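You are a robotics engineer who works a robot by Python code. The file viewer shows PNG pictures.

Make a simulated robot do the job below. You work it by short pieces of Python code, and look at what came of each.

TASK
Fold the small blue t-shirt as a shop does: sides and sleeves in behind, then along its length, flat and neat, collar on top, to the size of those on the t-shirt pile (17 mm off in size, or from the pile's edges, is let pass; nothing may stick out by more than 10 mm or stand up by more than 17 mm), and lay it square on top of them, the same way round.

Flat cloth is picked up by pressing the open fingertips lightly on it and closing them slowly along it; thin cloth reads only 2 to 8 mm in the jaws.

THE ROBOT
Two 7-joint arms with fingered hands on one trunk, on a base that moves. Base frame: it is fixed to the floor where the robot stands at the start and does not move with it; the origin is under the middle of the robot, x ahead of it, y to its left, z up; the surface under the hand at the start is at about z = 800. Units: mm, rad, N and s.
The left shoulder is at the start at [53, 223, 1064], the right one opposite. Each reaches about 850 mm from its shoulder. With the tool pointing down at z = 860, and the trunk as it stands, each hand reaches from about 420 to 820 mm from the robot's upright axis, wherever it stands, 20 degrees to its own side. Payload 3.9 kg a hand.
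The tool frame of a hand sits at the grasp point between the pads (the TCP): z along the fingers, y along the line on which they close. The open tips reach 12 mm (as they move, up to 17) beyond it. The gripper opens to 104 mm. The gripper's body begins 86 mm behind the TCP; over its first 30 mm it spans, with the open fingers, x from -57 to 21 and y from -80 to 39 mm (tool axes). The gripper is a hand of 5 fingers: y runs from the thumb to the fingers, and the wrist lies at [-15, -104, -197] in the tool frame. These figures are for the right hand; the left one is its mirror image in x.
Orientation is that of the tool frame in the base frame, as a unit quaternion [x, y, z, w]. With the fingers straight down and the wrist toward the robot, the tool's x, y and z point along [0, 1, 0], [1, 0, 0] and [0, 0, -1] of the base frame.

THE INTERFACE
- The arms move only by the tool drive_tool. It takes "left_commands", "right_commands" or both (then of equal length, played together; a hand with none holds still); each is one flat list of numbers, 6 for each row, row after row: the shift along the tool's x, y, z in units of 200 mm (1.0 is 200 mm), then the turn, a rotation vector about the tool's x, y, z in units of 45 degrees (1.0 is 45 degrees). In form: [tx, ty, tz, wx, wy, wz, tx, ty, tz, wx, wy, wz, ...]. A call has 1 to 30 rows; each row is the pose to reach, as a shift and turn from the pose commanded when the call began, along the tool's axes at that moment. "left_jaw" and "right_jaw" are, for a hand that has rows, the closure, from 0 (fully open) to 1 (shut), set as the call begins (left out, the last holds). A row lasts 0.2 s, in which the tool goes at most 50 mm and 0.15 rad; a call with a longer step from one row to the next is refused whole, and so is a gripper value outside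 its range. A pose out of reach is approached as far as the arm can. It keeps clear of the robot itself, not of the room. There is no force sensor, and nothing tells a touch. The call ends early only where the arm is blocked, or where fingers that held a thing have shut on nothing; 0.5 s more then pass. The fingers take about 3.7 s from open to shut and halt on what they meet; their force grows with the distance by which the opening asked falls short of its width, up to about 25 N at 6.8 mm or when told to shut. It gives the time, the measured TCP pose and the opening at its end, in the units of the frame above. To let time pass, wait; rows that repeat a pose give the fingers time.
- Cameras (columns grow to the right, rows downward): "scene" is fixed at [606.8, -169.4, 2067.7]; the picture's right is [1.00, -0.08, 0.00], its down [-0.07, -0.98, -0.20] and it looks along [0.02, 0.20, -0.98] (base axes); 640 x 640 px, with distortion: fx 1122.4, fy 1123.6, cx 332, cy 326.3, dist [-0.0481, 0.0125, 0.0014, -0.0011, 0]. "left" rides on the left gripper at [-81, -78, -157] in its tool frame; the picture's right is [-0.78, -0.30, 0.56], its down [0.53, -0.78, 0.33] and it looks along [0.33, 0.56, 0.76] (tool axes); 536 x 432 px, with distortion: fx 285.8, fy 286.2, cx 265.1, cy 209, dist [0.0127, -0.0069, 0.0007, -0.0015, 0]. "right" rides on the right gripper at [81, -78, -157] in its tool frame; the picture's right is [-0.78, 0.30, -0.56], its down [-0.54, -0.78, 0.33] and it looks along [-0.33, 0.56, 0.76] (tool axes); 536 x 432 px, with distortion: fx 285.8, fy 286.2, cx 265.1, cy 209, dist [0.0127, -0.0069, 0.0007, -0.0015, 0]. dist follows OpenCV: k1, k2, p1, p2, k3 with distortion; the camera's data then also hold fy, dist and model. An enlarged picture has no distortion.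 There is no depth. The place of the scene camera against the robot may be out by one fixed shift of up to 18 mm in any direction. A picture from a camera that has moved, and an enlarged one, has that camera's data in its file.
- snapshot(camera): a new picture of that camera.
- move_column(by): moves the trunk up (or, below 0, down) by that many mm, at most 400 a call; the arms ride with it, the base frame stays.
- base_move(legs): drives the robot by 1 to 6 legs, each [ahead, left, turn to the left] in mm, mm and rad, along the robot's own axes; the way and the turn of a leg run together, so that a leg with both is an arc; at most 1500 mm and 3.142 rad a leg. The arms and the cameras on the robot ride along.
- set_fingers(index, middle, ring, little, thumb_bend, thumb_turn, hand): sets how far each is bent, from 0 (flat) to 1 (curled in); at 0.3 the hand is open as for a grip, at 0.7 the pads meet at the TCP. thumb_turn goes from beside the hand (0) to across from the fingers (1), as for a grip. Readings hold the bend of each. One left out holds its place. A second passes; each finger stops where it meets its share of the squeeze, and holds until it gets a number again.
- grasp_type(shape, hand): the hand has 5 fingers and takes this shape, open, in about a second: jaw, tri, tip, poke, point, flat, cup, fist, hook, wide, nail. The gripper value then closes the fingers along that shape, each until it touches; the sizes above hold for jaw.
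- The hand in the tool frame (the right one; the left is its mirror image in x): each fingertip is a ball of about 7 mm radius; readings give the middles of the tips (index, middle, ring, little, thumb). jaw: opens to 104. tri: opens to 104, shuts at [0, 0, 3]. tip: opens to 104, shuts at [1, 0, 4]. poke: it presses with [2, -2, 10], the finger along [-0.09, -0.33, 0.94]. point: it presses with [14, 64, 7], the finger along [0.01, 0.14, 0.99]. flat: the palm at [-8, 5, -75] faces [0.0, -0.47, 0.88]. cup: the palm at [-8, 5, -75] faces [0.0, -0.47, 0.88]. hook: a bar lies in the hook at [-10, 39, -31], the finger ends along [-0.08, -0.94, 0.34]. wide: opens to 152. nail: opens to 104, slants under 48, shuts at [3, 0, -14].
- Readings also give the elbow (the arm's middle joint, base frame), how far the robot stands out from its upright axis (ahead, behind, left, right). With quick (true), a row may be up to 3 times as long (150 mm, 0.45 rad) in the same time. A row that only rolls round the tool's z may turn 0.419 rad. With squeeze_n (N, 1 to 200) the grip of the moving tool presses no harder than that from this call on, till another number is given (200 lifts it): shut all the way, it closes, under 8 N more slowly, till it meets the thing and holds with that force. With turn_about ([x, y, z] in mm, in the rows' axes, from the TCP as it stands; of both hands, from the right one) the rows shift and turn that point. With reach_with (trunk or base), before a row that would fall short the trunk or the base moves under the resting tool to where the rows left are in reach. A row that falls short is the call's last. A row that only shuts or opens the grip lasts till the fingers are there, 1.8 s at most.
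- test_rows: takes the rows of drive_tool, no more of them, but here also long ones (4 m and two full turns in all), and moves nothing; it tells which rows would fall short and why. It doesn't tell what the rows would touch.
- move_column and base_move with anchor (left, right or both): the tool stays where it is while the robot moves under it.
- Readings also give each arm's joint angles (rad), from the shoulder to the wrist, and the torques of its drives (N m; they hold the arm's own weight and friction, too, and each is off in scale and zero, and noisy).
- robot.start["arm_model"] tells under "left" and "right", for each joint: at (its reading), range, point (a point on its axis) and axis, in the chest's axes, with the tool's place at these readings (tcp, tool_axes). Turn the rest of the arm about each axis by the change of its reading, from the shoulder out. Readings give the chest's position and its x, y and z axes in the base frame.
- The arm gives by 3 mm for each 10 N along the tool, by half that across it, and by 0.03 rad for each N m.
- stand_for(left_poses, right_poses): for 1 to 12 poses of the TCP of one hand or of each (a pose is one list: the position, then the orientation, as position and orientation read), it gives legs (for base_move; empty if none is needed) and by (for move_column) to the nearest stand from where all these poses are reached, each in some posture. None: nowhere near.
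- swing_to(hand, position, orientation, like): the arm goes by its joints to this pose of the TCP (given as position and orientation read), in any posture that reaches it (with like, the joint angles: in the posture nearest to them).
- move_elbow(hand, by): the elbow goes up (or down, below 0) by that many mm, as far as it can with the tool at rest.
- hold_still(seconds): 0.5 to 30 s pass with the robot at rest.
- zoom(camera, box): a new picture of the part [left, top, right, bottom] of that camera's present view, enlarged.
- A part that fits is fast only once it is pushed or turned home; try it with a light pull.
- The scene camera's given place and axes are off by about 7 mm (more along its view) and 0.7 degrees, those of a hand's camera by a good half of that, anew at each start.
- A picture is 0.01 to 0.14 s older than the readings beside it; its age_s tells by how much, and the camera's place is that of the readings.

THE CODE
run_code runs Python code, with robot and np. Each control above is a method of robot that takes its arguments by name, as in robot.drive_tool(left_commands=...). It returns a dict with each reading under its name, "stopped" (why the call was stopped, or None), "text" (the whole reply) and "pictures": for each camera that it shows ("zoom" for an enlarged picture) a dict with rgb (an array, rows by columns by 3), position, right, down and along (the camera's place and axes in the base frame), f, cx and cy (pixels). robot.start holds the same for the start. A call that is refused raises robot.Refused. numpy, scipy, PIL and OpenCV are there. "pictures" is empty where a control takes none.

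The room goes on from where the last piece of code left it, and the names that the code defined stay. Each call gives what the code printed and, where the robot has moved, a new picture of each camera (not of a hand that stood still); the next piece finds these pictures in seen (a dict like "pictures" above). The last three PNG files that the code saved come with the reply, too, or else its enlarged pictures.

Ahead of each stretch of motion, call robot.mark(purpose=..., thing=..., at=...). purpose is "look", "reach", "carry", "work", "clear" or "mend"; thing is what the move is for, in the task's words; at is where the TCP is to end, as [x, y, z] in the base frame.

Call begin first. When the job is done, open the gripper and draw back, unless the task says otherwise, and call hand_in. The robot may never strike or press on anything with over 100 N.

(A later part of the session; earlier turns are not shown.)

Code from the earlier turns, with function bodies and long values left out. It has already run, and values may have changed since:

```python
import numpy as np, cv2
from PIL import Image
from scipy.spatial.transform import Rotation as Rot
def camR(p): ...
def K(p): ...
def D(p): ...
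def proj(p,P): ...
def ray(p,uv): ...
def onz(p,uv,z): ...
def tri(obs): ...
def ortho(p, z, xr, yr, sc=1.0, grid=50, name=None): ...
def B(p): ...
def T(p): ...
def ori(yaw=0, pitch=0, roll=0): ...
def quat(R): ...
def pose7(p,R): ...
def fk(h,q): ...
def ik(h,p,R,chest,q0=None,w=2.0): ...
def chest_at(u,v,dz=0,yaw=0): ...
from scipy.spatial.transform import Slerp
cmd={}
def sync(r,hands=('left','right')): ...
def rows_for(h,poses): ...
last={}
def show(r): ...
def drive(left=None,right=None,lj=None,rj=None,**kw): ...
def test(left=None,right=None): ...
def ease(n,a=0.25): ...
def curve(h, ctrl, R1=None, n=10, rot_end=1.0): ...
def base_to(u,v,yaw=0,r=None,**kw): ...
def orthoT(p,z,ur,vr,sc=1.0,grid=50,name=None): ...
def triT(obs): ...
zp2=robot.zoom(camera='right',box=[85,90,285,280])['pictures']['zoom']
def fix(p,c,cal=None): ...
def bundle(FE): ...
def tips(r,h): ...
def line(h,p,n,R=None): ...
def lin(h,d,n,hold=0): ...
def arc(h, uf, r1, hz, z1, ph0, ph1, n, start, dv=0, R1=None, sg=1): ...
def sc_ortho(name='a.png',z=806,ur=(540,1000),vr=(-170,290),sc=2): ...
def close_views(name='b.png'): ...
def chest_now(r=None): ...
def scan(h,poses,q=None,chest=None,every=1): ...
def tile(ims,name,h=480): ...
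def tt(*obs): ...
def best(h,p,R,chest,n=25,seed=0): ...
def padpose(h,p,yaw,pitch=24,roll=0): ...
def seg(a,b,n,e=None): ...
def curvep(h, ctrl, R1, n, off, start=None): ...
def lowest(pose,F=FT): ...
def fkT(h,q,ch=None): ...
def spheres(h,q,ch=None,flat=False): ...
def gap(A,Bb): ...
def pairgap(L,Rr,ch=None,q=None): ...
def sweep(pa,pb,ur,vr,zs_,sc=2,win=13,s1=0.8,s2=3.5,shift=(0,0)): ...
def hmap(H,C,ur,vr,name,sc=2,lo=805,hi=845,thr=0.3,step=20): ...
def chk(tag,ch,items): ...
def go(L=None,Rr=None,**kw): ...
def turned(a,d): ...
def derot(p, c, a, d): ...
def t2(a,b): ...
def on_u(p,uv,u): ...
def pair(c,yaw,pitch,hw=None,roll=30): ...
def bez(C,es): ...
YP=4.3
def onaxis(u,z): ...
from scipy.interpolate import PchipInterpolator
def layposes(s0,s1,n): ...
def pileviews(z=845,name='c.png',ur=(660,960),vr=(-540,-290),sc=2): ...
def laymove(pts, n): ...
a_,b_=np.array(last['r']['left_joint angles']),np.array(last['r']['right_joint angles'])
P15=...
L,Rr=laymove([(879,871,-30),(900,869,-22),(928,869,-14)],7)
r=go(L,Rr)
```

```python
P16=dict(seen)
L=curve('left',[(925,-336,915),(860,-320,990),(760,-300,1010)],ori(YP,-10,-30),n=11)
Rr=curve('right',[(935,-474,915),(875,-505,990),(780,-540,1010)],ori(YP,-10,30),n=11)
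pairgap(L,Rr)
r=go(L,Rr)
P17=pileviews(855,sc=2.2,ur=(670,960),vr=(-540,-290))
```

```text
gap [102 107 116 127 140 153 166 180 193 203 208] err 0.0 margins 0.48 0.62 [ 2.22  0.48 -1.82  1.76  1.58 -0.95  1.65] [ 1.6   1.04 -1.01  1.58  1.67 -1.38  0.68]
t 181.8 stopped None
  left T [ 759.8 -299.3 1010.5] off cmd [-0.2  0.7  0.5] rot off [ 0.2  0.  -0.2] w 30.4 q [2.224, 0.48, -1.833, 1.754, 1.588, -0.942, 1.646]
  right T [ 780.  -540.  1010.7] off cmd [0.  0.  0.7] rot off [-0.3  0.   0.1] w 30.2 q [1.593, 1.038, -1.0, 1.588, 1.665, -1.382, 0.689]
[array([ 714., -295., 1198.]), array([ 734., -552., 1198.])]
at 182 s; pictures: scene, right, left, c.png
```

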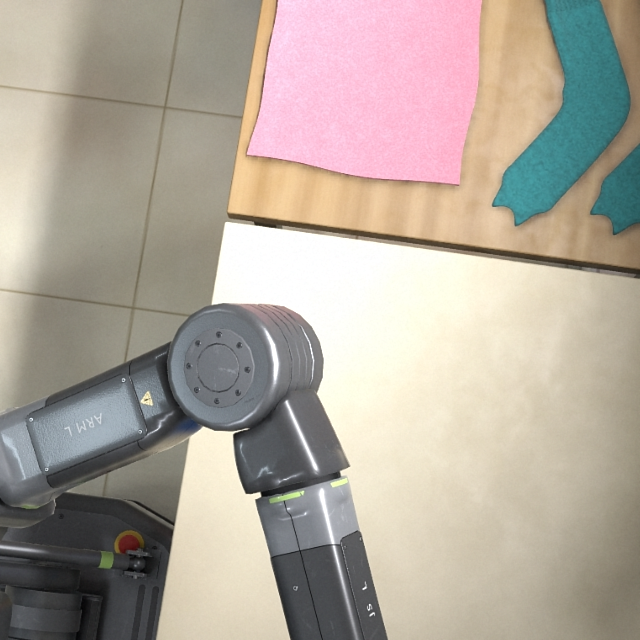

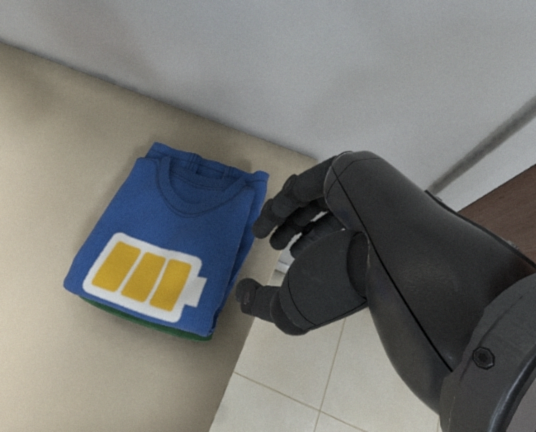

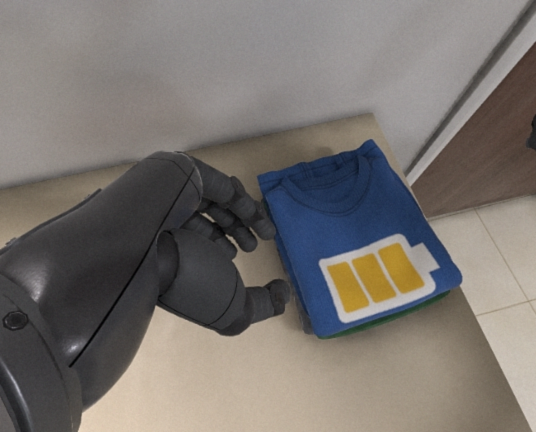

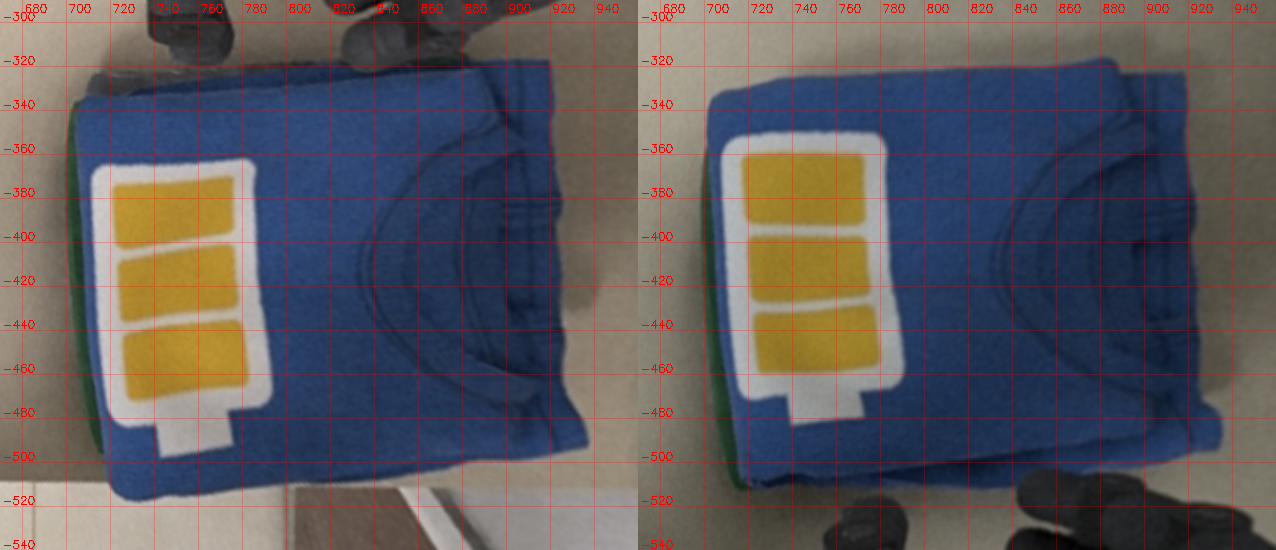

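```python
zl=robot.zoom(camera='left',box=[245,130,475,350])['pictures']['zoom']
zr=robot.zoom(camera='right',box=[55,130,285,350])['pictures']['zoom']
for nm,z_ in(('a.png',zl),('b.png',zr)): Image.fromarray(cv2.resize(z_['rgb'],None,fx=2,fy=2,interpolation=cv2.INTER_CUBIC)).save(nm)
res=[]
for sh in np.arange(-3,3.1,1):
    H,C=sweep(fix(zl,'left'),fix(zr,'right'),(700,930),(-510,-320),np.arange(835,885,1.0),shift=(sh,0),win=10);res.append((C.mean(),sh))
print(np.round(res,3).tolist());sh=max(res)[1]
H,C=sweep(fix(zl,'left'),fix(zr,'right'),(690,950),(-525,-305),np.arange(830,890,0.5),shift=(sh,0),win=9)
hmap(H,C,(690,950),(-525,-305),'c.png',lo=835,hi=880)
```

```text
[[0.496, -3.0], [0.582, -2.0], [0.492, -1.0], [0.363, 0.0], [0.311, 1.0], [0.311, 2.0], [0.32, 3.0]]
at 182 s; pictures: a.png, b.png, c.png
```

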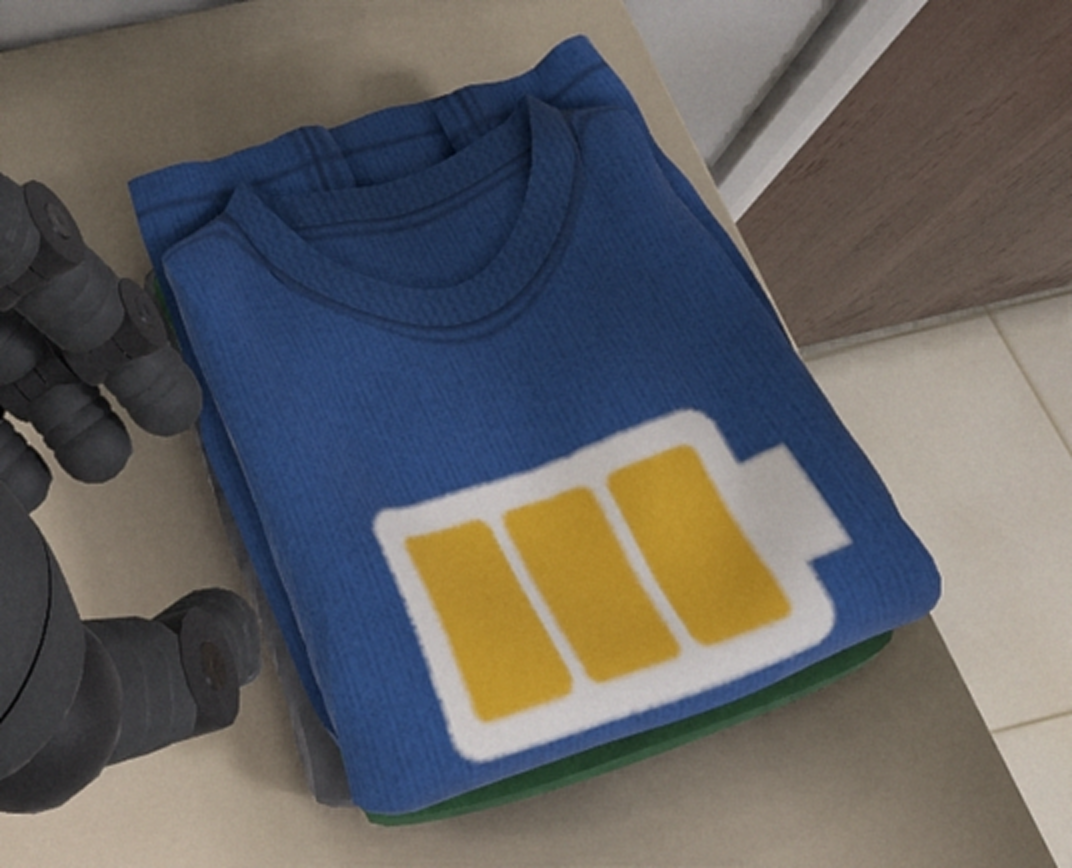

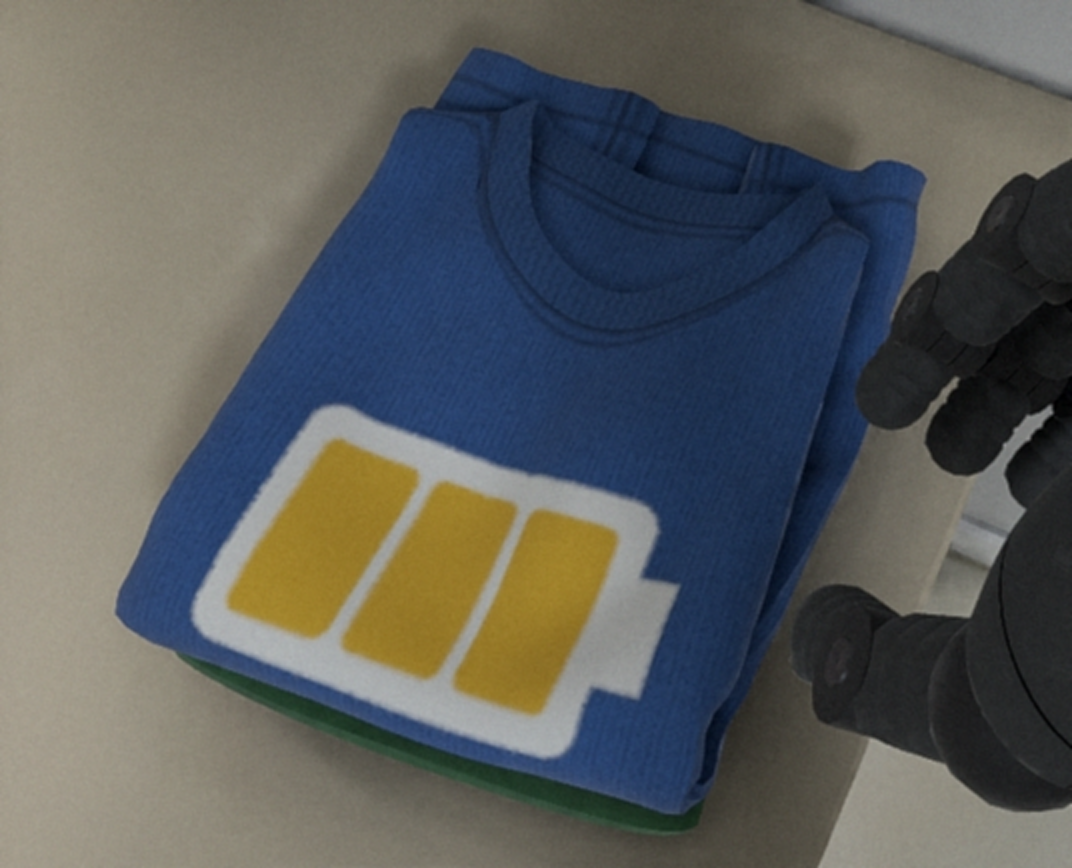

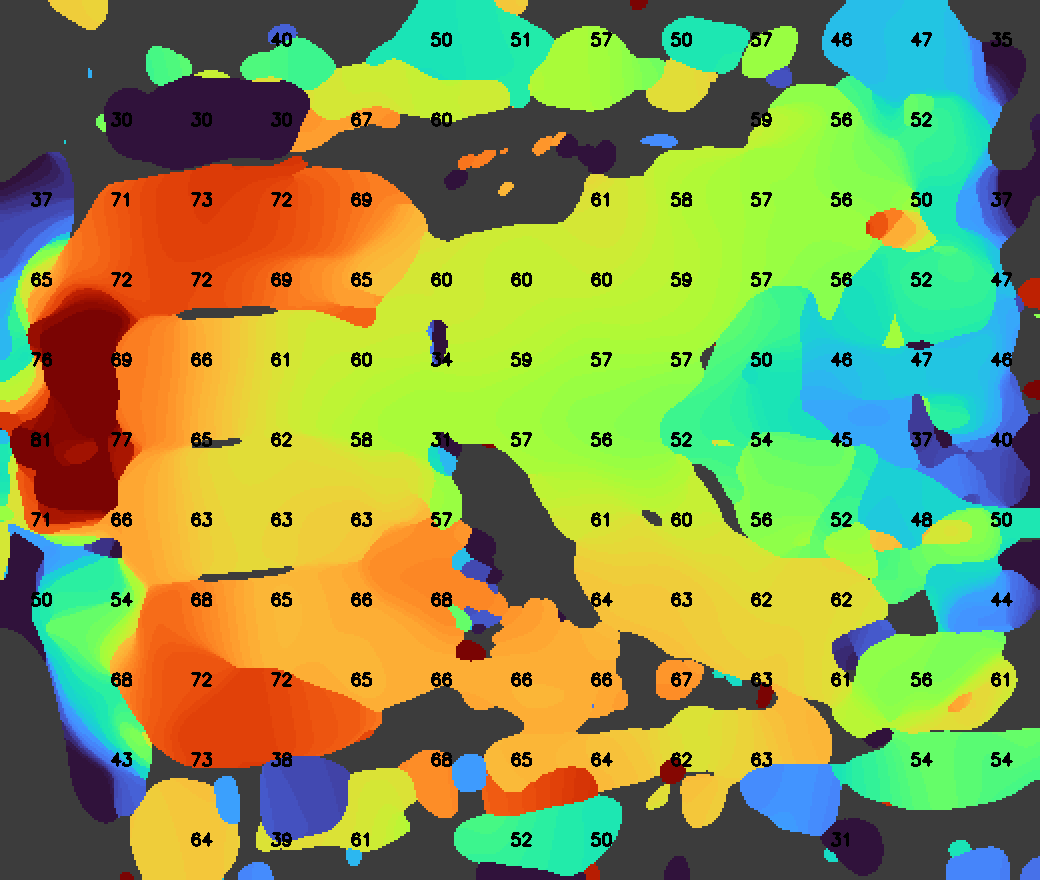

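```python
RP=Rot.from_euler('z',YP,degrees=True).as_matrix();OP=np.array([700,-424,0.])
def PF(X): return (np.asarray(X)-OP)@RP      # pile frame: a along the pile from its near edge, b to the left
def t2(a,b,za=None,zb=None,k=2):
    X,e=tt(('left',za or zl,(a[0]/k,a[1]/k)),('right',zb or zr,(b[0]/k,b[1]/k)));return np.round(PF(X),1),np.round(np.abs(np.array(e,float)).max(),1)
for nm,a,b in(('tip L',(240,184),(535,99)),('tip R',(530,96),(828,195)),('shoulder L',(165,254),(408,110)),('shoulder R',(625,110),(868,238)),('hem L',(129,182),(473,49)),('hem R',(583,36),(925,178)),('flap L',(326,130),(645,97)),('flap R',(437,103),(758,143)),('print',(406,538),(331,439)),('print',(791,612),(540,714))): print(nm,*t2(a,b))
def outline(p,c,z,pts,k=2): return np.round(PF(T(onz(fix(p,c),np.array(pts)/k,z)))[:,:2],1).tolist()
print('hem half left side',outline(zl,'left',846,[(135,215),(160,280),(200,435),(225,520),(270,610),(320,715)]))
print('top half left side',outline(zl,'left',860,[(165,265),(200,390),(250,520),(300,630),(335,735),(358,805)]))
print('hem half right side',outline(zr,'right',846,[(920,200),(908,270),(862,450),(830,530),(780,630),(725,745)]))
print('top half right side',outline(zr,'right',862,[(866,250),(830,380),(795,500),(750,640),(705,750),(695,795)]))
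print('fold',outline(zl,'left',855,[(380,812),(500,778),(650,725),(800,662),(925,615)]),outline(zr,'right',855,[(125,622),(200,658),(400,728),(560,778),(680,812)]))
print('green near',outline(zl,'left',828,[(372,823),(500,808),(700,745),(880,655)]))
print('green sides (earlier view)',outline(zp2,'right',833,[(131,320),(150,235),(175,135),(197,48),(416,385),(425,300),(433,200),(437,155),(266,43),(393,103)],k=1))
print('grey left (earlier view)',outline(zp2,'right',812,[(107,305),(130,235),(165,140),(190,55)],k=1))
```

```text
tip L [211.4  53.2 855.6] 0.5
tip R [211.9 -57.6 852.9] 2.1
shoulder L [188.9  87.5 864. ] 1.5
shoulder R [190.9 -78.6 866.4] 1.0
hem L [229.   88.7 847.6] 1.2
hem R [230.2 -87.8 852.2] 1.9
flap L [223.9  16.8 855.5] 1.3
flap R [223.1 -26.6 850.7] 0.1
print [ 75.4  50.5 868.3] 2.6
print [ 23.2 -41.8 869.8] 1.7
hem half left side [[217.4, 90.4], [190.1, 89.9], [132.7, 94.8], [103.7, 96.3], [73.3, 92.5], [40.5, 89.0]]
top half left side [[188.1, 88.2], [142.4, 91.4], [98.1, 90.5], [63.3, 87.7], [33.6, 88.6], [15.1, 89.2]]
hem half right side [[222.8, -88.2], [194.8, -92.7], [127.9, -98.5], [99.9, -97.4], [66.3, -93.2], [30.9, -89.5]]
top half right side [[189.4, -78.8], [141.7, -82.9], [101.7, -85.8], [59.1, -87.7], [27.6, -86.6], [16.2, -88.3]]
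fold [[11.5, 83.6], [9.3, 48.9], [9.0, 3.5], [11.1, -44.6], [11.6, -85.1]] [[8.7, 84.8], [6.5, 59.5], [6.9, -2.6], [8.7, -50.3], [10.8, -85.1]]
green near [[8.5, 83.3], [0.7, 46.0], [-1.7, -17.9], [4.5, -82.3]]
green sides (earlier view) [[9.2, 83.5], [58.0, 86.7], [123.8, 89.6], [189.9, 92.4], [12.5, -88.8], [72.3, -89.5], [152.0, -88.3], [192.2, -88.0], [218.6, 53.0], [220.0, -45.8]]
grey left (earlier view) [[20.6, 95.0], [63.7, 94.7], [131.2, 92.4], [199.4, 93.6]]
at 182 s; pictures: none, as the robot has not moved
```

```python
def pp(a,b,z): return RP@np.array([a,b,0.])+OP+[0,0,z]
def hp(h,a,b,z,pitch,roll,off=(0,0,0)):
    # pose with the hand's point 'off' at pile-frame (a,b,z); roll>0 leans the wrist outward
    R=ori(YP,pitch,roll if h=='right' else -roll);return (B(pp(a,b,z))-R@np.array(off,float),R)
def IDX(h,half): return (6 if h=='right' else -6,half,3.7)
def through(h,keys,n,e=None):
    # smooth path from the commanded pose through key poses
    keys=[cmd[h]]+list(keys);Pk=np.array([k[0] for k in keys]);Rk=Rot.from_matrix([k[1] for k in keys])
    d=np.linalg.norm(np.diff(Pk,axis=0),axis=1)+60*(Rk[1:]*Rk[:-1].inv()).magnitude()+1e-6;s_=np.r_[0,np.cumsum(d)]
    f=PchipInterpolator(s_,Pk);sl=Slerp(s_,Rk)
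    return [(f(x),sl(min(x,s_[-1])).as_matrix()) for x in s_[-1]*(ease(n) if e is None else np.array(e))]
BG={'left':69,'right':-66};SG={'left':1,'right':-1}
ch=chest_now()
for h in cmd:
    q=np.array(last['r'][h+'_joint angles'])
    for tag,ps in(('pre',hp(h,222,BG[h]+SG[h]*3,864,-30,15,IDX(h,30))),('low',hp(h,210,BG[h]+SG[h]*1,849,-33,15,IDX(h,30))),('in',hp(h,183,BG[h]-SG[h]*5,849,-36,15,IDX(h,30))),('shut',hp(h,171,BG[h],866,-36,15)),('up',hp(h,188,BG[h],936,-25,15)),('end',hp(h,210,BG[h],872,-26,15)),('out',hp(h,232,BG[h]+SG[h]*30,872,-16,15))):
        q,e,m,pts=ik(h,ps[0],ps[1],ch,q);S,rad=spheres(h,q);print(h,tag,np.round(T(ps[0])),'err %.1f m %.2f q4 %.2f'%(e,m,q[3]),'max u',np.round((S[:,0]+rad).max()))
```

```text
left pre [ 891. -331.  881.] err 8.1 m 0.09 q4 0.13 max u 963.0
left low [ 880. -334.  867.] err 8.4 m 0.09 q4 0.13 max u 955.0
left in [ 854. -341.  868.] err 0.0 m 0.14 q4 0.21 max u 940.0
left shut [ 865. -342.  866.] err 8.2 m 0.09 q4 0.13 max u 944.0
left up [ 882. -341.  936.] err 4.8 m 0.03 q4 0.06 max u 961.0
left end [ 904. -339.  872.] err 9.6 m 0.09 q4 0.13 max u 971.0
left out [ 924. -308.  872.] err 11.0 m 0.03 q4 0.06 max u 1003.0
right pre [ 902. -485.  881.] err 0.0 m 0.31 q4 0.34 max u 988.0
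right low [ 891. -484.  867.] err 0.0 m 0.32 q4 0.36 max u 979.0
right in [ 865. -480.  868.] err 0.0 m 0.39 q4 0.63 max u 956.0
right shut [ 875. -477.  866.] err 0.0 m 0.40 q4 0.47 max u 967.0
right up [ 892. -476.  936.] err 0.0 m 0.45 q4 0.72 max u 972.0
right end [ 914. -474.  872.] err 0.0 m 0.40 q4 0.43 max u 995.0
right out [ 939. -502.  872.] err 0.0 m 0.56 q4 0.59 max u 1012.0
at 182 s; pictures: none, as the robot has not moved
```

```python
ch=chest_at(256,-276,0,-2)
def THB(h,half): return (0,-half,3)
for h in cmd:
    q=np.array(last['r'][h+'_joint angles'])
    for tag,ps in(('pre',hp(h,222,BG[h]+SG[h]*3,864,-30,17,IDX(h,30))),('in',hp(h,183,BG[h]-SG[h]*5,849,-36,17,IDX(h,30))),('shut',hp(h,171,BG[h],866,-36,17)),('end',hp(h,210,BG[h],872,-26,17)),('out',hp(h,232,BG[h]+SG[h]*30,872,-16,17)),('mid',hp(h,100,SG[h]*80,950,10,20)),('fold pre',hp(h,10,SG[h]*60,900,35,20)),('fold',hp(h,45,SG[h]*60,860,42,20)),('fold back',hp(h,-10,SG[h]*60,865,42,20))):
        q,e,m,pts=ik(h,ps[0],ps[1],ch,q);S,rad=spheres(h,q,ch);print(h,tag,np.round(T(ps[0])),'err %.1f m %.2f'%(e,m),np.round(q,2),'max u',np.round((S[:,0]+rad).max()),'elbow',np.round(T(pts[3])))
```

```text
left pre [ 890. -331.  881.] err 0.0 m 0.41 [ 1.82  0.01 -1.73  0.67  1.84 -1.29  0.91] max u 969.0 elbow [ 640.  -82. 1095.]
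left in [ 854. -341.  868.] err 0.0 m 0.45 [ 1.81  0.04 -1.73  0.79  1.87 -1.32  1.  ] max u 939.0 elbow [ 641.  -72. 1090.]
left shut [ 865. -342.  866.] err 0.0 m 0.40 [ 1.79 -0.01 -1.72  0.67  1.88 -1.34  0.94] max u 950.0 elbow [ 640.  -88. 1085.]
left end [ 904. -339.  872.] err 0.0 m 0.38 [ 1.81 -0.02 -1.75  0.65  1.8  -1.22  0.91] max u 979.0 elbow [ 640.  -92. 1091.]
left out [ 924. -308.  872.] err 0.0 m 0.53 [ 1.85  0.13 -1.81  0.9   1.67 -1.05  1.03] max u 994.0 elbow [ 640.  -42. 1101.]
left mid [ 794. -337.  950.] err 0.0 m 0.62 [ 1.96  0.37 -1.69  1.89  0.89 -1.26  1.89] max u 851.0 elbow [ 622.   35. 1135.]
left fold pre [ 705. -363.  900.] err 0.0 m 0.23 [ 1.82  0.13 -1.93  2.21  0.25 -1.78  2.29] max u 748.0 elbow [ 641.  -43. 1091.]
left fold [ 740. -361.  860.] err 0.0 m 0.27 [ 1.68  0.15 -2.03  2.08 -0.03 -1.74  2.26] max u 781.0 elbow [ 642.  -36. 1043.]
left fold back [ 686. -365.  865.] err 0.0 m 0.07 [ 1.63  0.08 -2.01  2.19 -0.05 -1.94  2.22] max u 727.0 elbow [ 640.  -59. 1025.]
right pre [ 902. -485.  881.] err 0.0 m 0.46 [ 1.66  0.33 -1.2   0.61  1.46 -1.55  0.31] max u 987.0 elbow [ 612. -600. 1053.]
right in [ 864. -480.  868.] err 0.0 m 0.38 [ 1.61  0.4  -1.21  0.79  1.49 -1.63  0.44] max u 955.0 elbow [ 602. -623. 1038.]
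right shut [ 875. -477.  866.] err 0.0 m 0.39 [ 1.63  0.35 -1.22  0.68  1.49 -1.62  0.38] max u 966.0 elbow [ 609. -606. 1042.]
right end [ 914. -474.  872.] err 0.0 m 0.54 [ 1.64  0.33 -1.2   0.65  1.45 -1.47  0.33] max u 995.0 elbow [ 611. -602. 1046.]
right out [ 939. -502.  872.] err 0.0 m 0.69 [ 1.61  0.43 -1.17  0.75  1.42 -1.31  0.29] max u 1012.0 elbow [ 599. -631. 1037.]
right mid [ 806. -496.  950.] err 0.0 m 0.58 [ 1.4   1.04 -1.02  1.93  1.19 -1.06  0.85] max u 867.0 elbow [ 463. -781. 1018.]
right fold pre [ 714. -483.  900.] err 0.0 m 0.08 [ 0.81  1.36 -0.92  2.43  0.1  -0.66  1.56] max u 762.0 elbow [ 349. -820. 1004.]
right fold [ 749. -480.  860.] err 0.0 m 0.25 [ 0.6   1.2  -0.86  2.27 -0.29 -0.56  1.69] max u 796.0 elbow [ 358. -803.  951.]
right fold back [ 695. -485.  865.] err 0.0 m 0.08 [ 0.45  1.36 -0.82  2.43 -0.49 -0.62  1.89] max u 741.0 elbow [ 325. -819.  988.]
at 182 s; pictures: none, as the robot has not moved
```

```python
robot.mark(purpose='mend',thing='shoulders of the blue t-shirt, to cover its hem',at=[float(a) for a in hp('left',222,72,864,-30,17,IDX('left',30))[0]])
r=base_to(256,-276,yaw=-2)
K_={h:through(h,[hp(h,200,BG[h]+SG[h]*10,935,-22,20,IDX(h,30)),hp(h,222,BG[h]+SG[h]*3,868,-30,17,IDX(h,30))],11) for h in cmd}
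pairgap(K_['left'],K_['right'])
r=go(K_['left'],K_['right'],lj=0.56,rj=0.56)
def tipsP(r): return {h:np.round(PF(T(tips(r,h)))).astype(int).tolist() for h in cmd}
print(tipsP(r));close_views();
```

```text
t 183.3 stopped None
  left T [ 781.2 -321.9 1011. ] off cmd [0. 0. 0.] rot off [0. 0. 0.] w 30.2 q [2.225, 0.482, -1.833, 1.758, 1.585, -0.941, 1.646]
  right T [ 792.4 -563.4 1010.9] off cmd [0. 0. 0.] rot off [0. 0. 0.] w 30.2 q [1.593, 1.038, -1.0, 1.59, 1.665, -1.382, 0.689]
base T [ 256.9 -277.8    0. ] -2.1790997446005096 [610.0, 420.0, 420.0, 570.0]
gap [199 180 154 130 107  87  71  61  51  44  42] err 0.0 margins 0.42 0.47 [ 1.84  0.02 -1.8   0.69  1.9  -1.26  0.91] [ 1.67  0.33 -1.25  0.61  1.5  -1.54  0.32]
t 185.9 stopped None
  left T [ 891.3 -330.4  884. ] off cmd [ 0.9  0.2 -0.5] rot off [-0.1 -0.2 -0.1] w 46.1 q [1.854, 0.04, -1.803, 0.73, 1.901, -1.251, 0.934]
  right T [ 902.8 -484.9  884. ] off cmd [ 0.7 -0.1 -0.5] rot off [0.  0.1 0.1] w 45.2 q [1.662, 0.342, -1.213, 0.649, 1.475, -1.548, 0.342]
{'left': [[222, 72, 867], [220, 88, 863], [220, 106, 862], [225, 123, 867], [170, 77, 897]], 'right': [[223, -69, 867], [220, -85, 863], [219, -102, 861], [225, -119, 868], [170, -75, 897]]}
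at 187 s; pictures: scene, right, left, b.png
```

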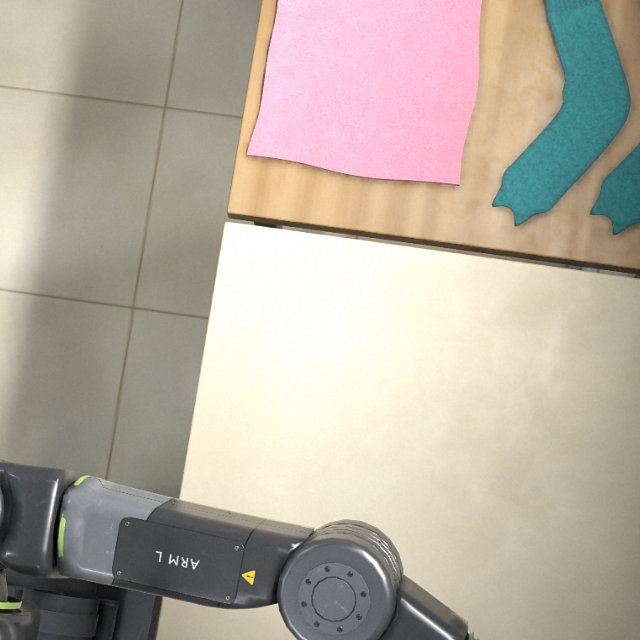

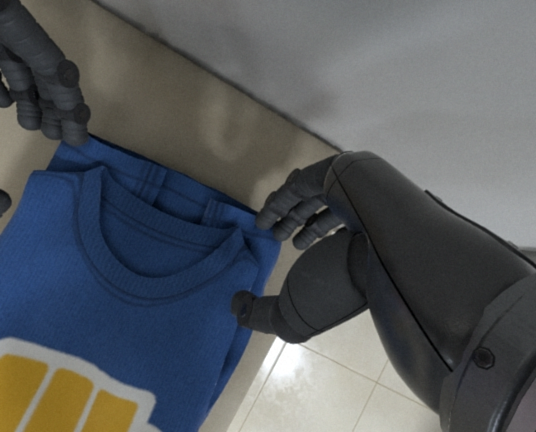

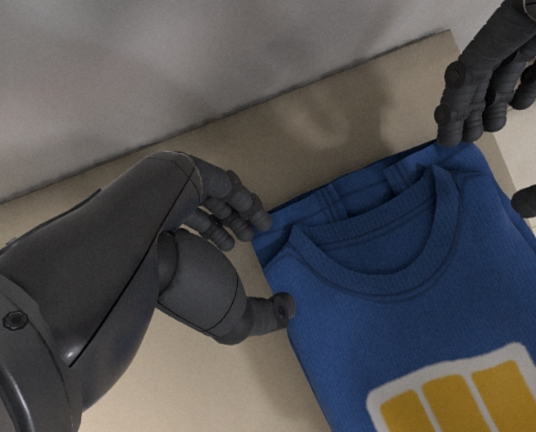

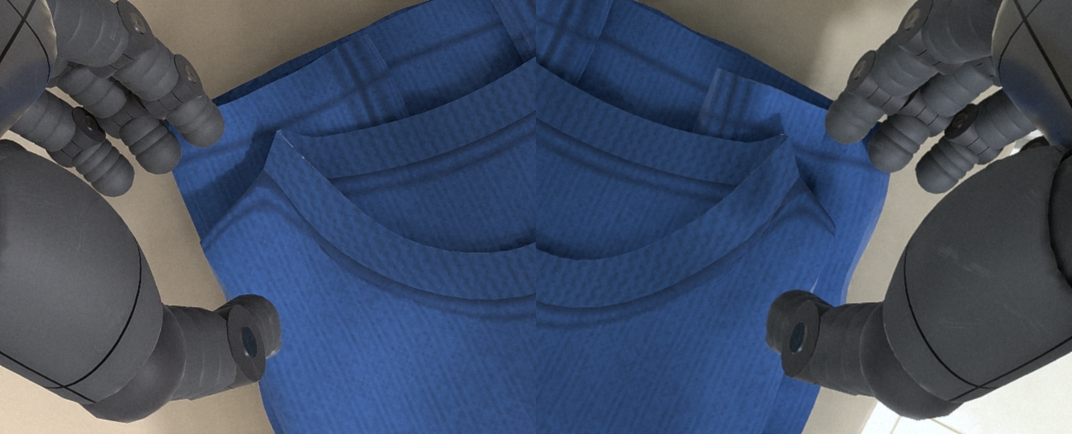

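```python
K_={h:through(h,[hp(h,215,BG[h]+SG[h]*2,852,-32,17,IDX(h,30)),hp(h,204,BG[h],849,-34,17,IDX(h,30)),hp(h,184,BG[h]-SG[h]*4,850,-37,17,IDX(h,30))],8) for h in cmd}
r=go(K_['left'],K_['right'])
print(tipsP(r));close_views();
```

```text
t 190.8 stopped None
  left T [ 857.6 -338.7  870.9] off cmd [2.3 1.6 1.4] rot off [-0.3  0.  -0. ] w 45.4 q [1.822, 0.051, -1.777, 0.784, 1.929, -1.314, 0.984]
  right T [ 867.  -481.2  869.8] off cmd [ 1.2 -0.7  0.3] rot off [-0.2  0.2  0.2] w 46.0 q [1.625, 0.394, -1.248, 0.77, 1.527, -1.623, 0.44]
{'left': [[185, 66, 851], [183, 83, 847], [183, 101, 847], [188, 118, 851], [138, 72, 887]], 'right': [[185, -63, 850], [182, -79, 846], [181, -96, 845], [187, -113, 850], [136, -69, 886]]}
at 191 s; pictures: scene, right, left, b.png
```

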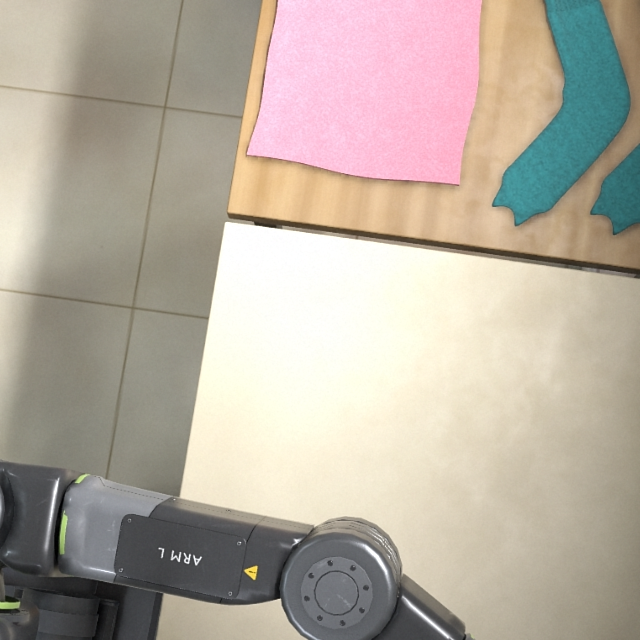

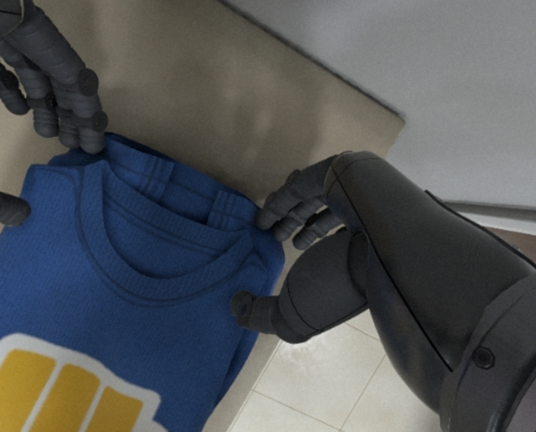

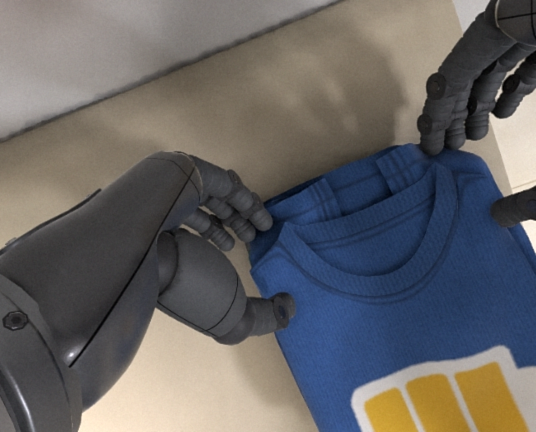

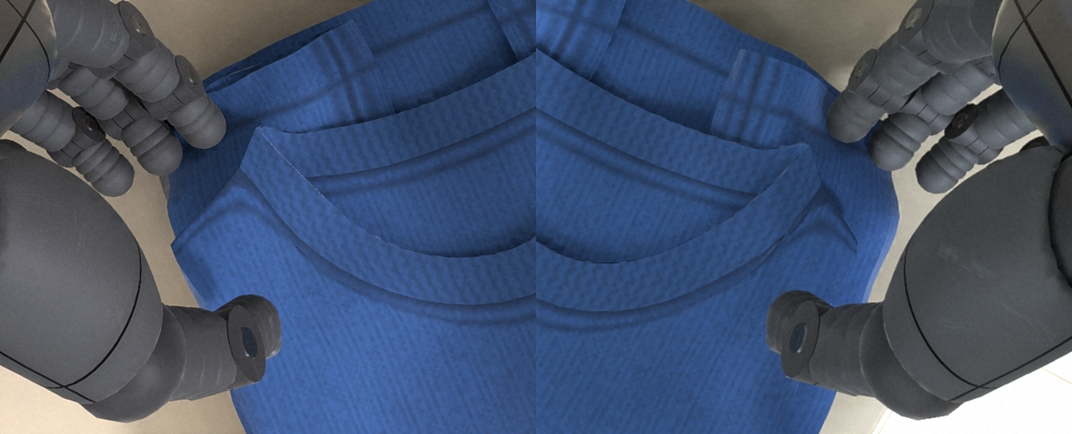

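```python
P18={c:robot.snapshot(camera=c)['pictures'][c] for c in('left','right')}
zl=robot.zoom(camera='left',box=[235,115,535,345])['pictures']['zoom']
zr=robot.zoom(camera='right',box=[0,110,300,340])['pictures']['zoom']
for nm,z_ in(('a.png',zl),('b.png',zr)): Image.fromarray(cv2.resize(z_['rgb'],None,fx=2,fy=2,interpolation=cv2.INTER_CUBIC)).save(nm)
def orthoP(p,c,z,ar=(-40,260),br=(-125,125),sc=2.2,grid=20):
    q=fix(p,c);q['position']=PF(T(q['position']))
    for k in('right','down','along'): q[k]=T(q[k])@RP
    return ortho(q,z,ar,br,sc,grid)
Image.fromarray(np.hstack([orthoP(P18[c],c,855) for c in P18])).save('c.png')
```

```text
at 192 s; pictures: a.png, b.png, c.png
```

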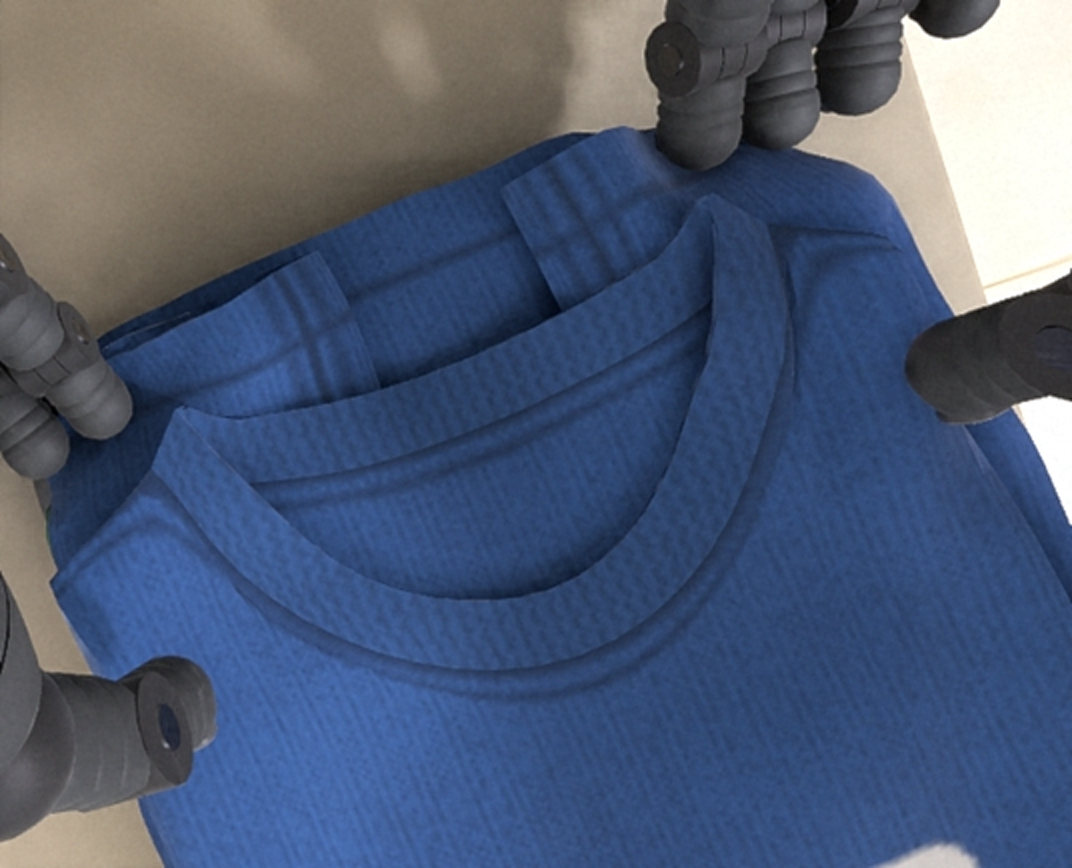

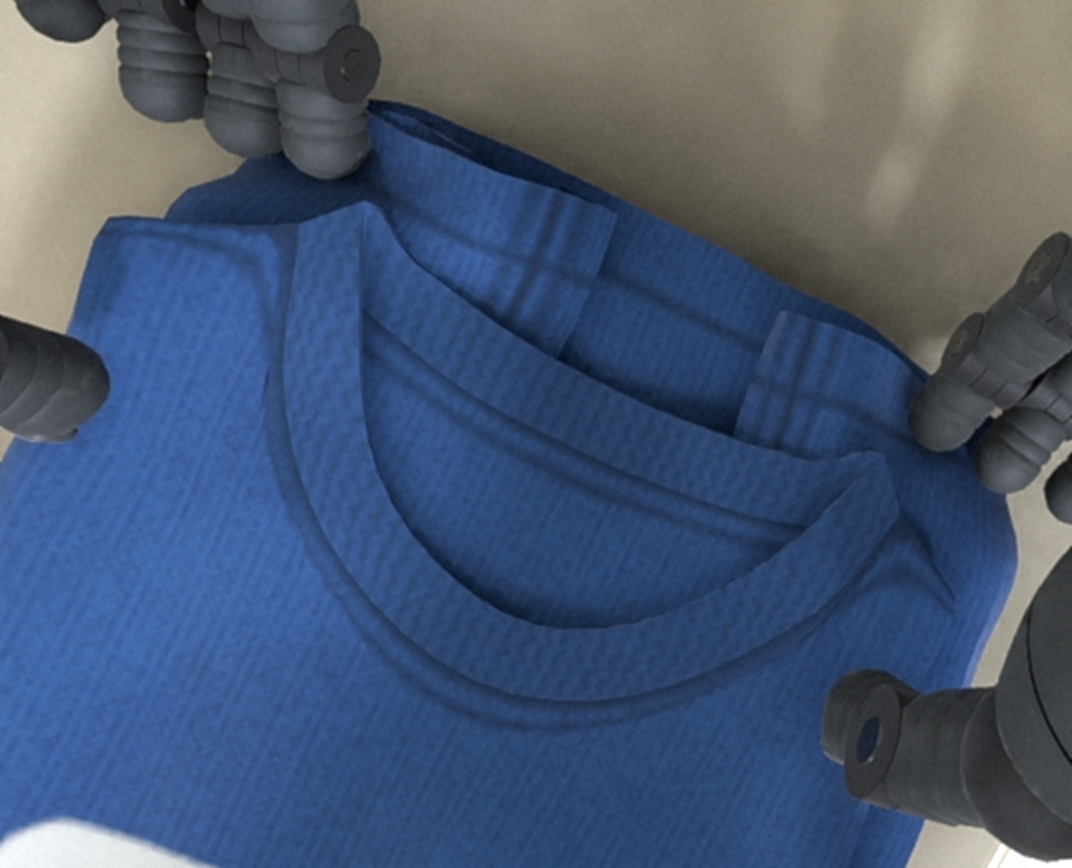

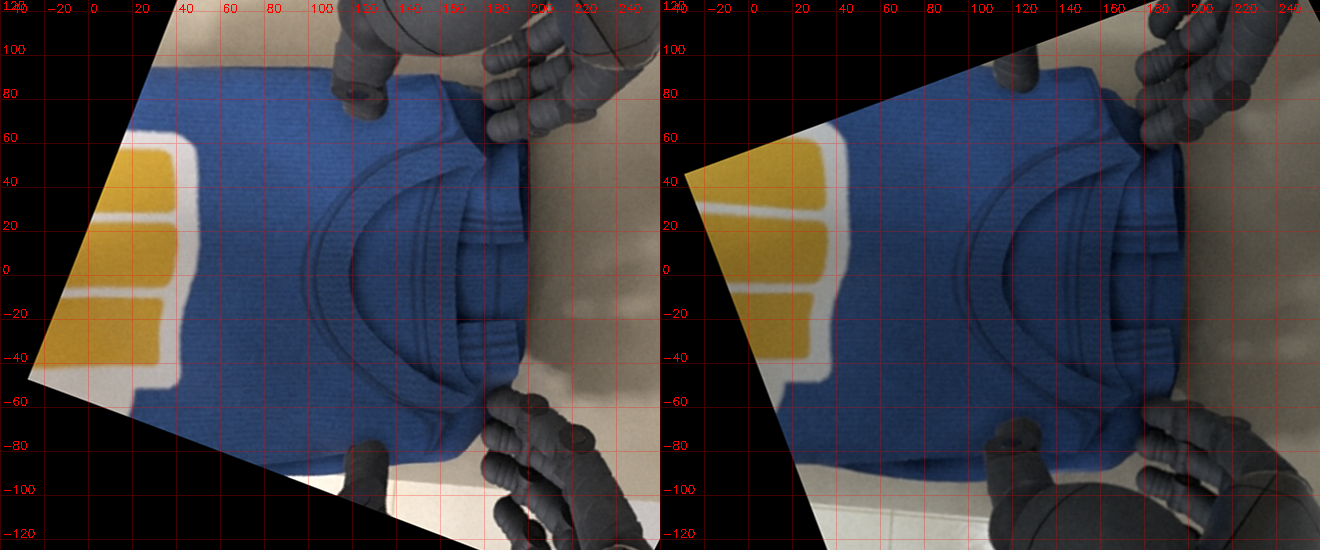

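```python
for nm,a,b in(('tip L',(184,405),(365,201)),('tip R',(711,195),(883,453)),('rib L',(153,466),(298,225)),('shoulder L',(51,582),(108,218)),('shoulder R',(900,247),(955,603)),('flap L',(321,252),(617,212)),('flap R',(502,187),(783,311))): print(nm,*t2(a,b))
print('pile corner seen at',outline(zl,'left',825,[(38,485),(48,540)]))
def sweepP(pa,pb,ar,br,zs_,sc=2,win=7,shift=0):
    def cv_(p,c,sh):
        q=fix(p,c);q['position']=PF(T(q['position']))+[sh,0,0]
        for k in('right','down','along'): q[k]=T(q[k])@RP
        return {**q,**{k:B(q[k]) for k in('position','right','down','along')}}
    return sweep(cv_(pa,'left',0),cv_(pb,'right',shift),ar,br,zs_,sc=sc,win=win)
res=[(sweepP(zl,zr,(80,190),(-70,70),np.arange(840,875,1.0),shift=sh)[1].mean(),sh) for sh in np.arange(-1,4.1,0.5)];sh=max(res)[1];print(max(res))
H,C=sweepP(zl,zr,(70,210),(-100,100),np.arange(835,880,0.5),shift=sh,win=6)
hmap(H,C,(70,210),(-100,100),'c.png',lo=840,hi=875,step=10,thr=0.4)
```

```text
tip L [179.8  51.1 860.8] 3.3
tip R [175.2 -54.2 857.7] 2.3
rib L [170.6  61.8 857.3] 4.0
shoulder L [158.7  89.1 862.1] 3.8
shoulder R [153.6 -79.2 860.5] 0.6
flap L [195.8  13.5 845.1] 1.5
flap R [191.9 -24.5 844.7] 2.6
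pile corner seen at [[173.9, 91.1], [161.2, 94.5]]
(np.float32(0.73898405), np.float64(3.0))
at 192 s; pictures: c.png
```

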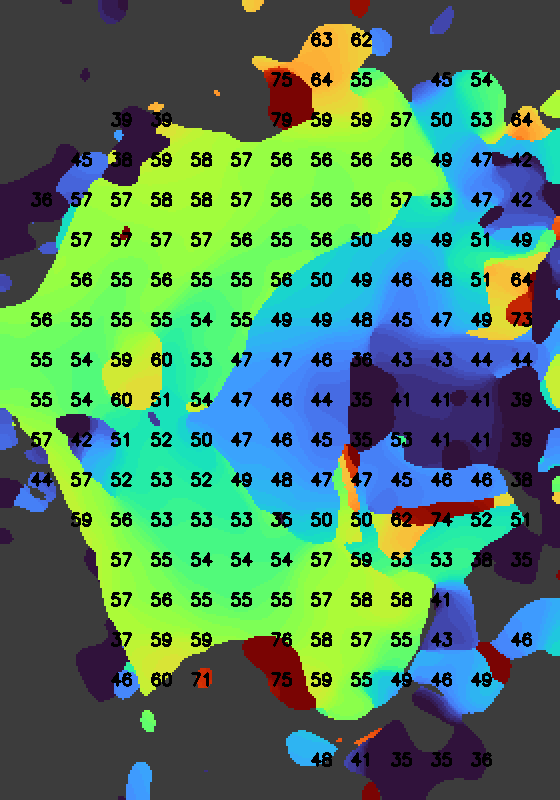

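```python
BI={'left':65.5,'right':-62.5}
def idxpose(h,a,z,pitch,half): return hp(h,a,BI[h],z,pitch,17,IDX(h,half))
K_={h:seg(cmd[h],idxpose(h,184,849.5,-13,24),6) for h in cmd}
pairgap(K_['left'],K_['right'])
robot.mark(purpose='mend',thing='shoulders of the blue t-shirt, to cover its hem',at=[float(a) for a in K_['left'][-1][0]])
r=go(K_['left'],K_['right'],lj=0.67,rj=0.67)
print(tipsP(r));close_views('a.png')
K_={h:seg(cmd[h],idxpose(h,184,850,-20,15.5),3,e=[0.5,1,1]) for h in cmd}
r=go(K_['left'],K_['right'],lj=0.835,rj=0.835)
print(tipsP(r));close_views();
```

```text
gap [28 28 28 28 28 29] err 0.0 margins 0.47 0.42 [ 1.93  0.2  -1.94  1.33  1.5  -0.94  1.45] [ 1.48  0.69 -1.2   1.37  1.35 -1.24  0.64]
t 194.5 stopped None
  left T [ 855.6 -339.4  857. ] off cmd [0.4 0.4 0.4] rot off [-0.1  0.1 -0.2] w 35.0 q [1.96, 0.199, -1.976, 1.34, 1.524, -0.916, 1.459]
  right T [ 865.7 -480.8  856.1] off cmd [-0.1  0.3 -0.5] rot off [ 0.1  0.2 -0.1] w 34.2 q [1.477, 0.689, -1.196, 1.372, 1.344, -1.25, 0.646]
{'left': [[184, 65, 849], [184, 82, 845], [184, 100, 843], [187, 117, 849], [136, 71, 859]], 'right': [[184, -62, 848], [183, -78, 844], [183, -96, 842], [188, -113, 849], [136, -68, 859]]}
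t 195.8 stopped None
  left T [ 864.7 -338.7  857.1] off cmd [0.6 0.5 0.1] rot off [-0.3 -0.1 -0.1] w 16.2 q [1.918, 0.166, -1.93, 1.169, 1.707, -0.993, 1.264]
  right T [ 875.  -480.7  856.2] off cmd [ 0.2 -0.4 -0.8] rot off [0.1 0.  0.1] w 16.7 q [1.522, 0.592, -1.204, 1.18, 1.408, -1.36, 0.569]
{'left': [[179, 67, 854], [181, 82, 848], [179, 100, 846], [183, 118, 852], [169, 73, 859]], 'right': [[178, -63, 853], [180, -80, 846], [177, -97, 845], [181, -115, 851], [164, -69, 858]]}
at 196 s; pictures: scene, right, left, a.png, b.png
```

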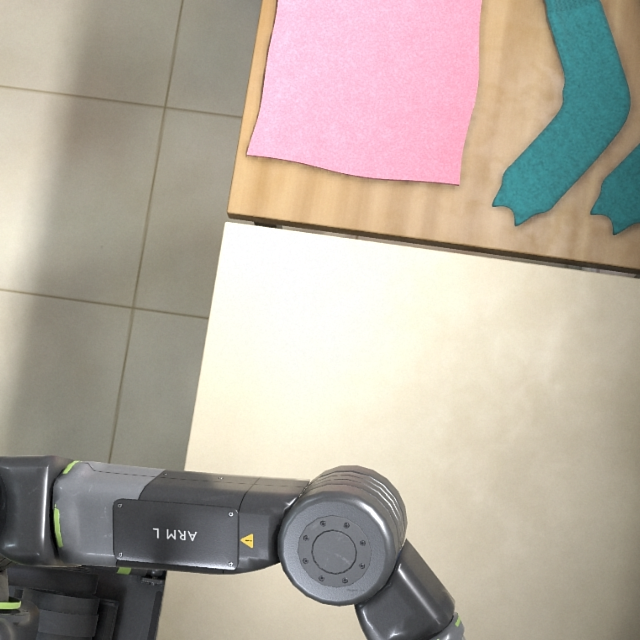

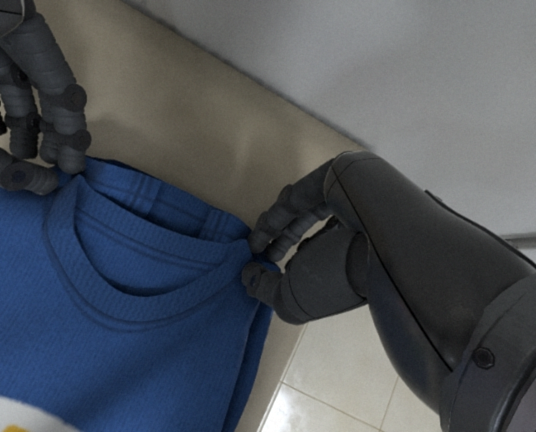

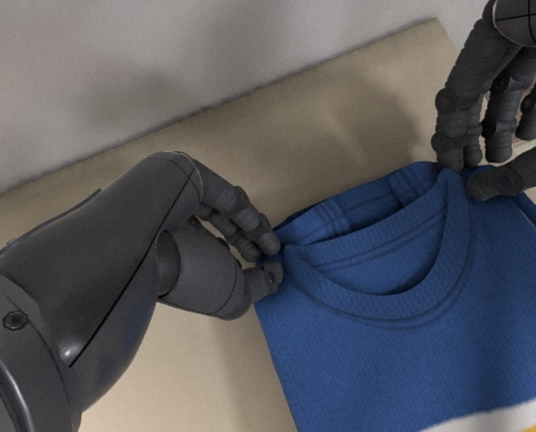

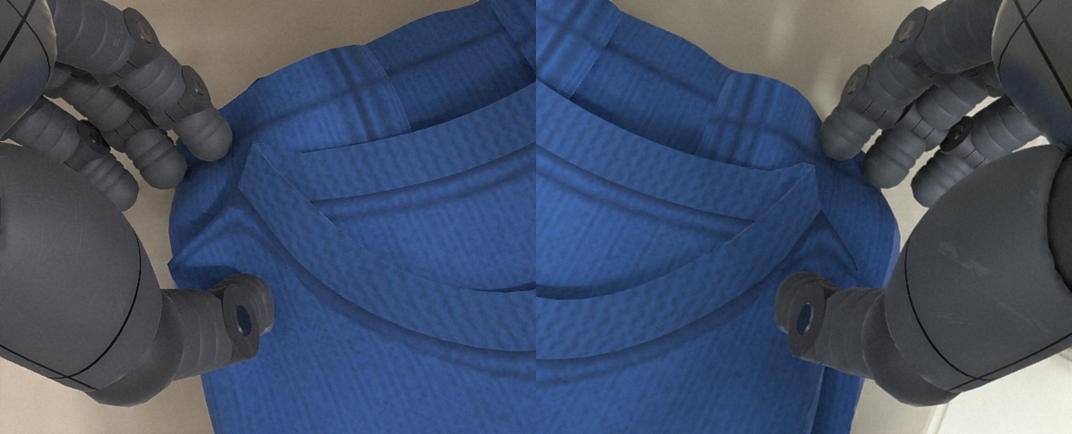

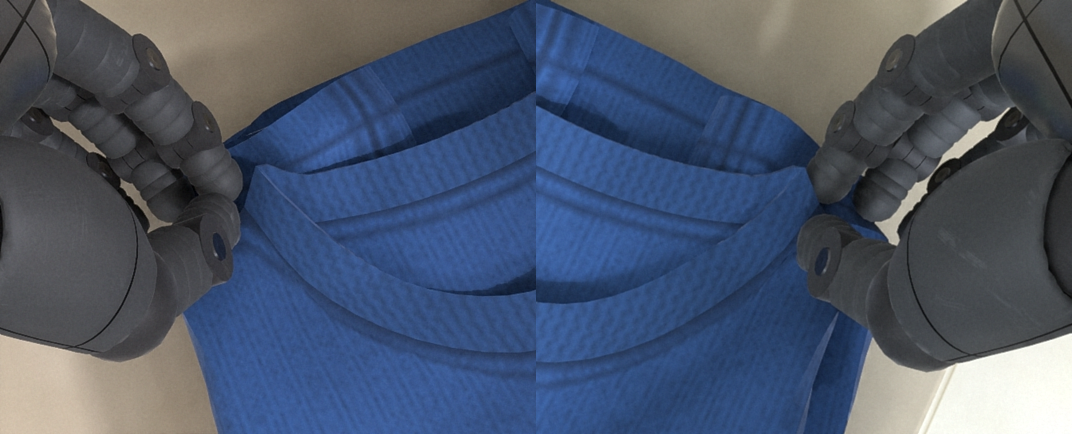

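```python
import inspect
sl=robot.snapshot(camera='left'); sr=robot.snapshot(camera='right')
print(sl.keys())
print(sl['text'][:1500])
```

```text
dict_keys(['stopped', 'text', 'taken', 'pictures'])
taken
at 197 s; pictures: none, as the robot has not moved
```

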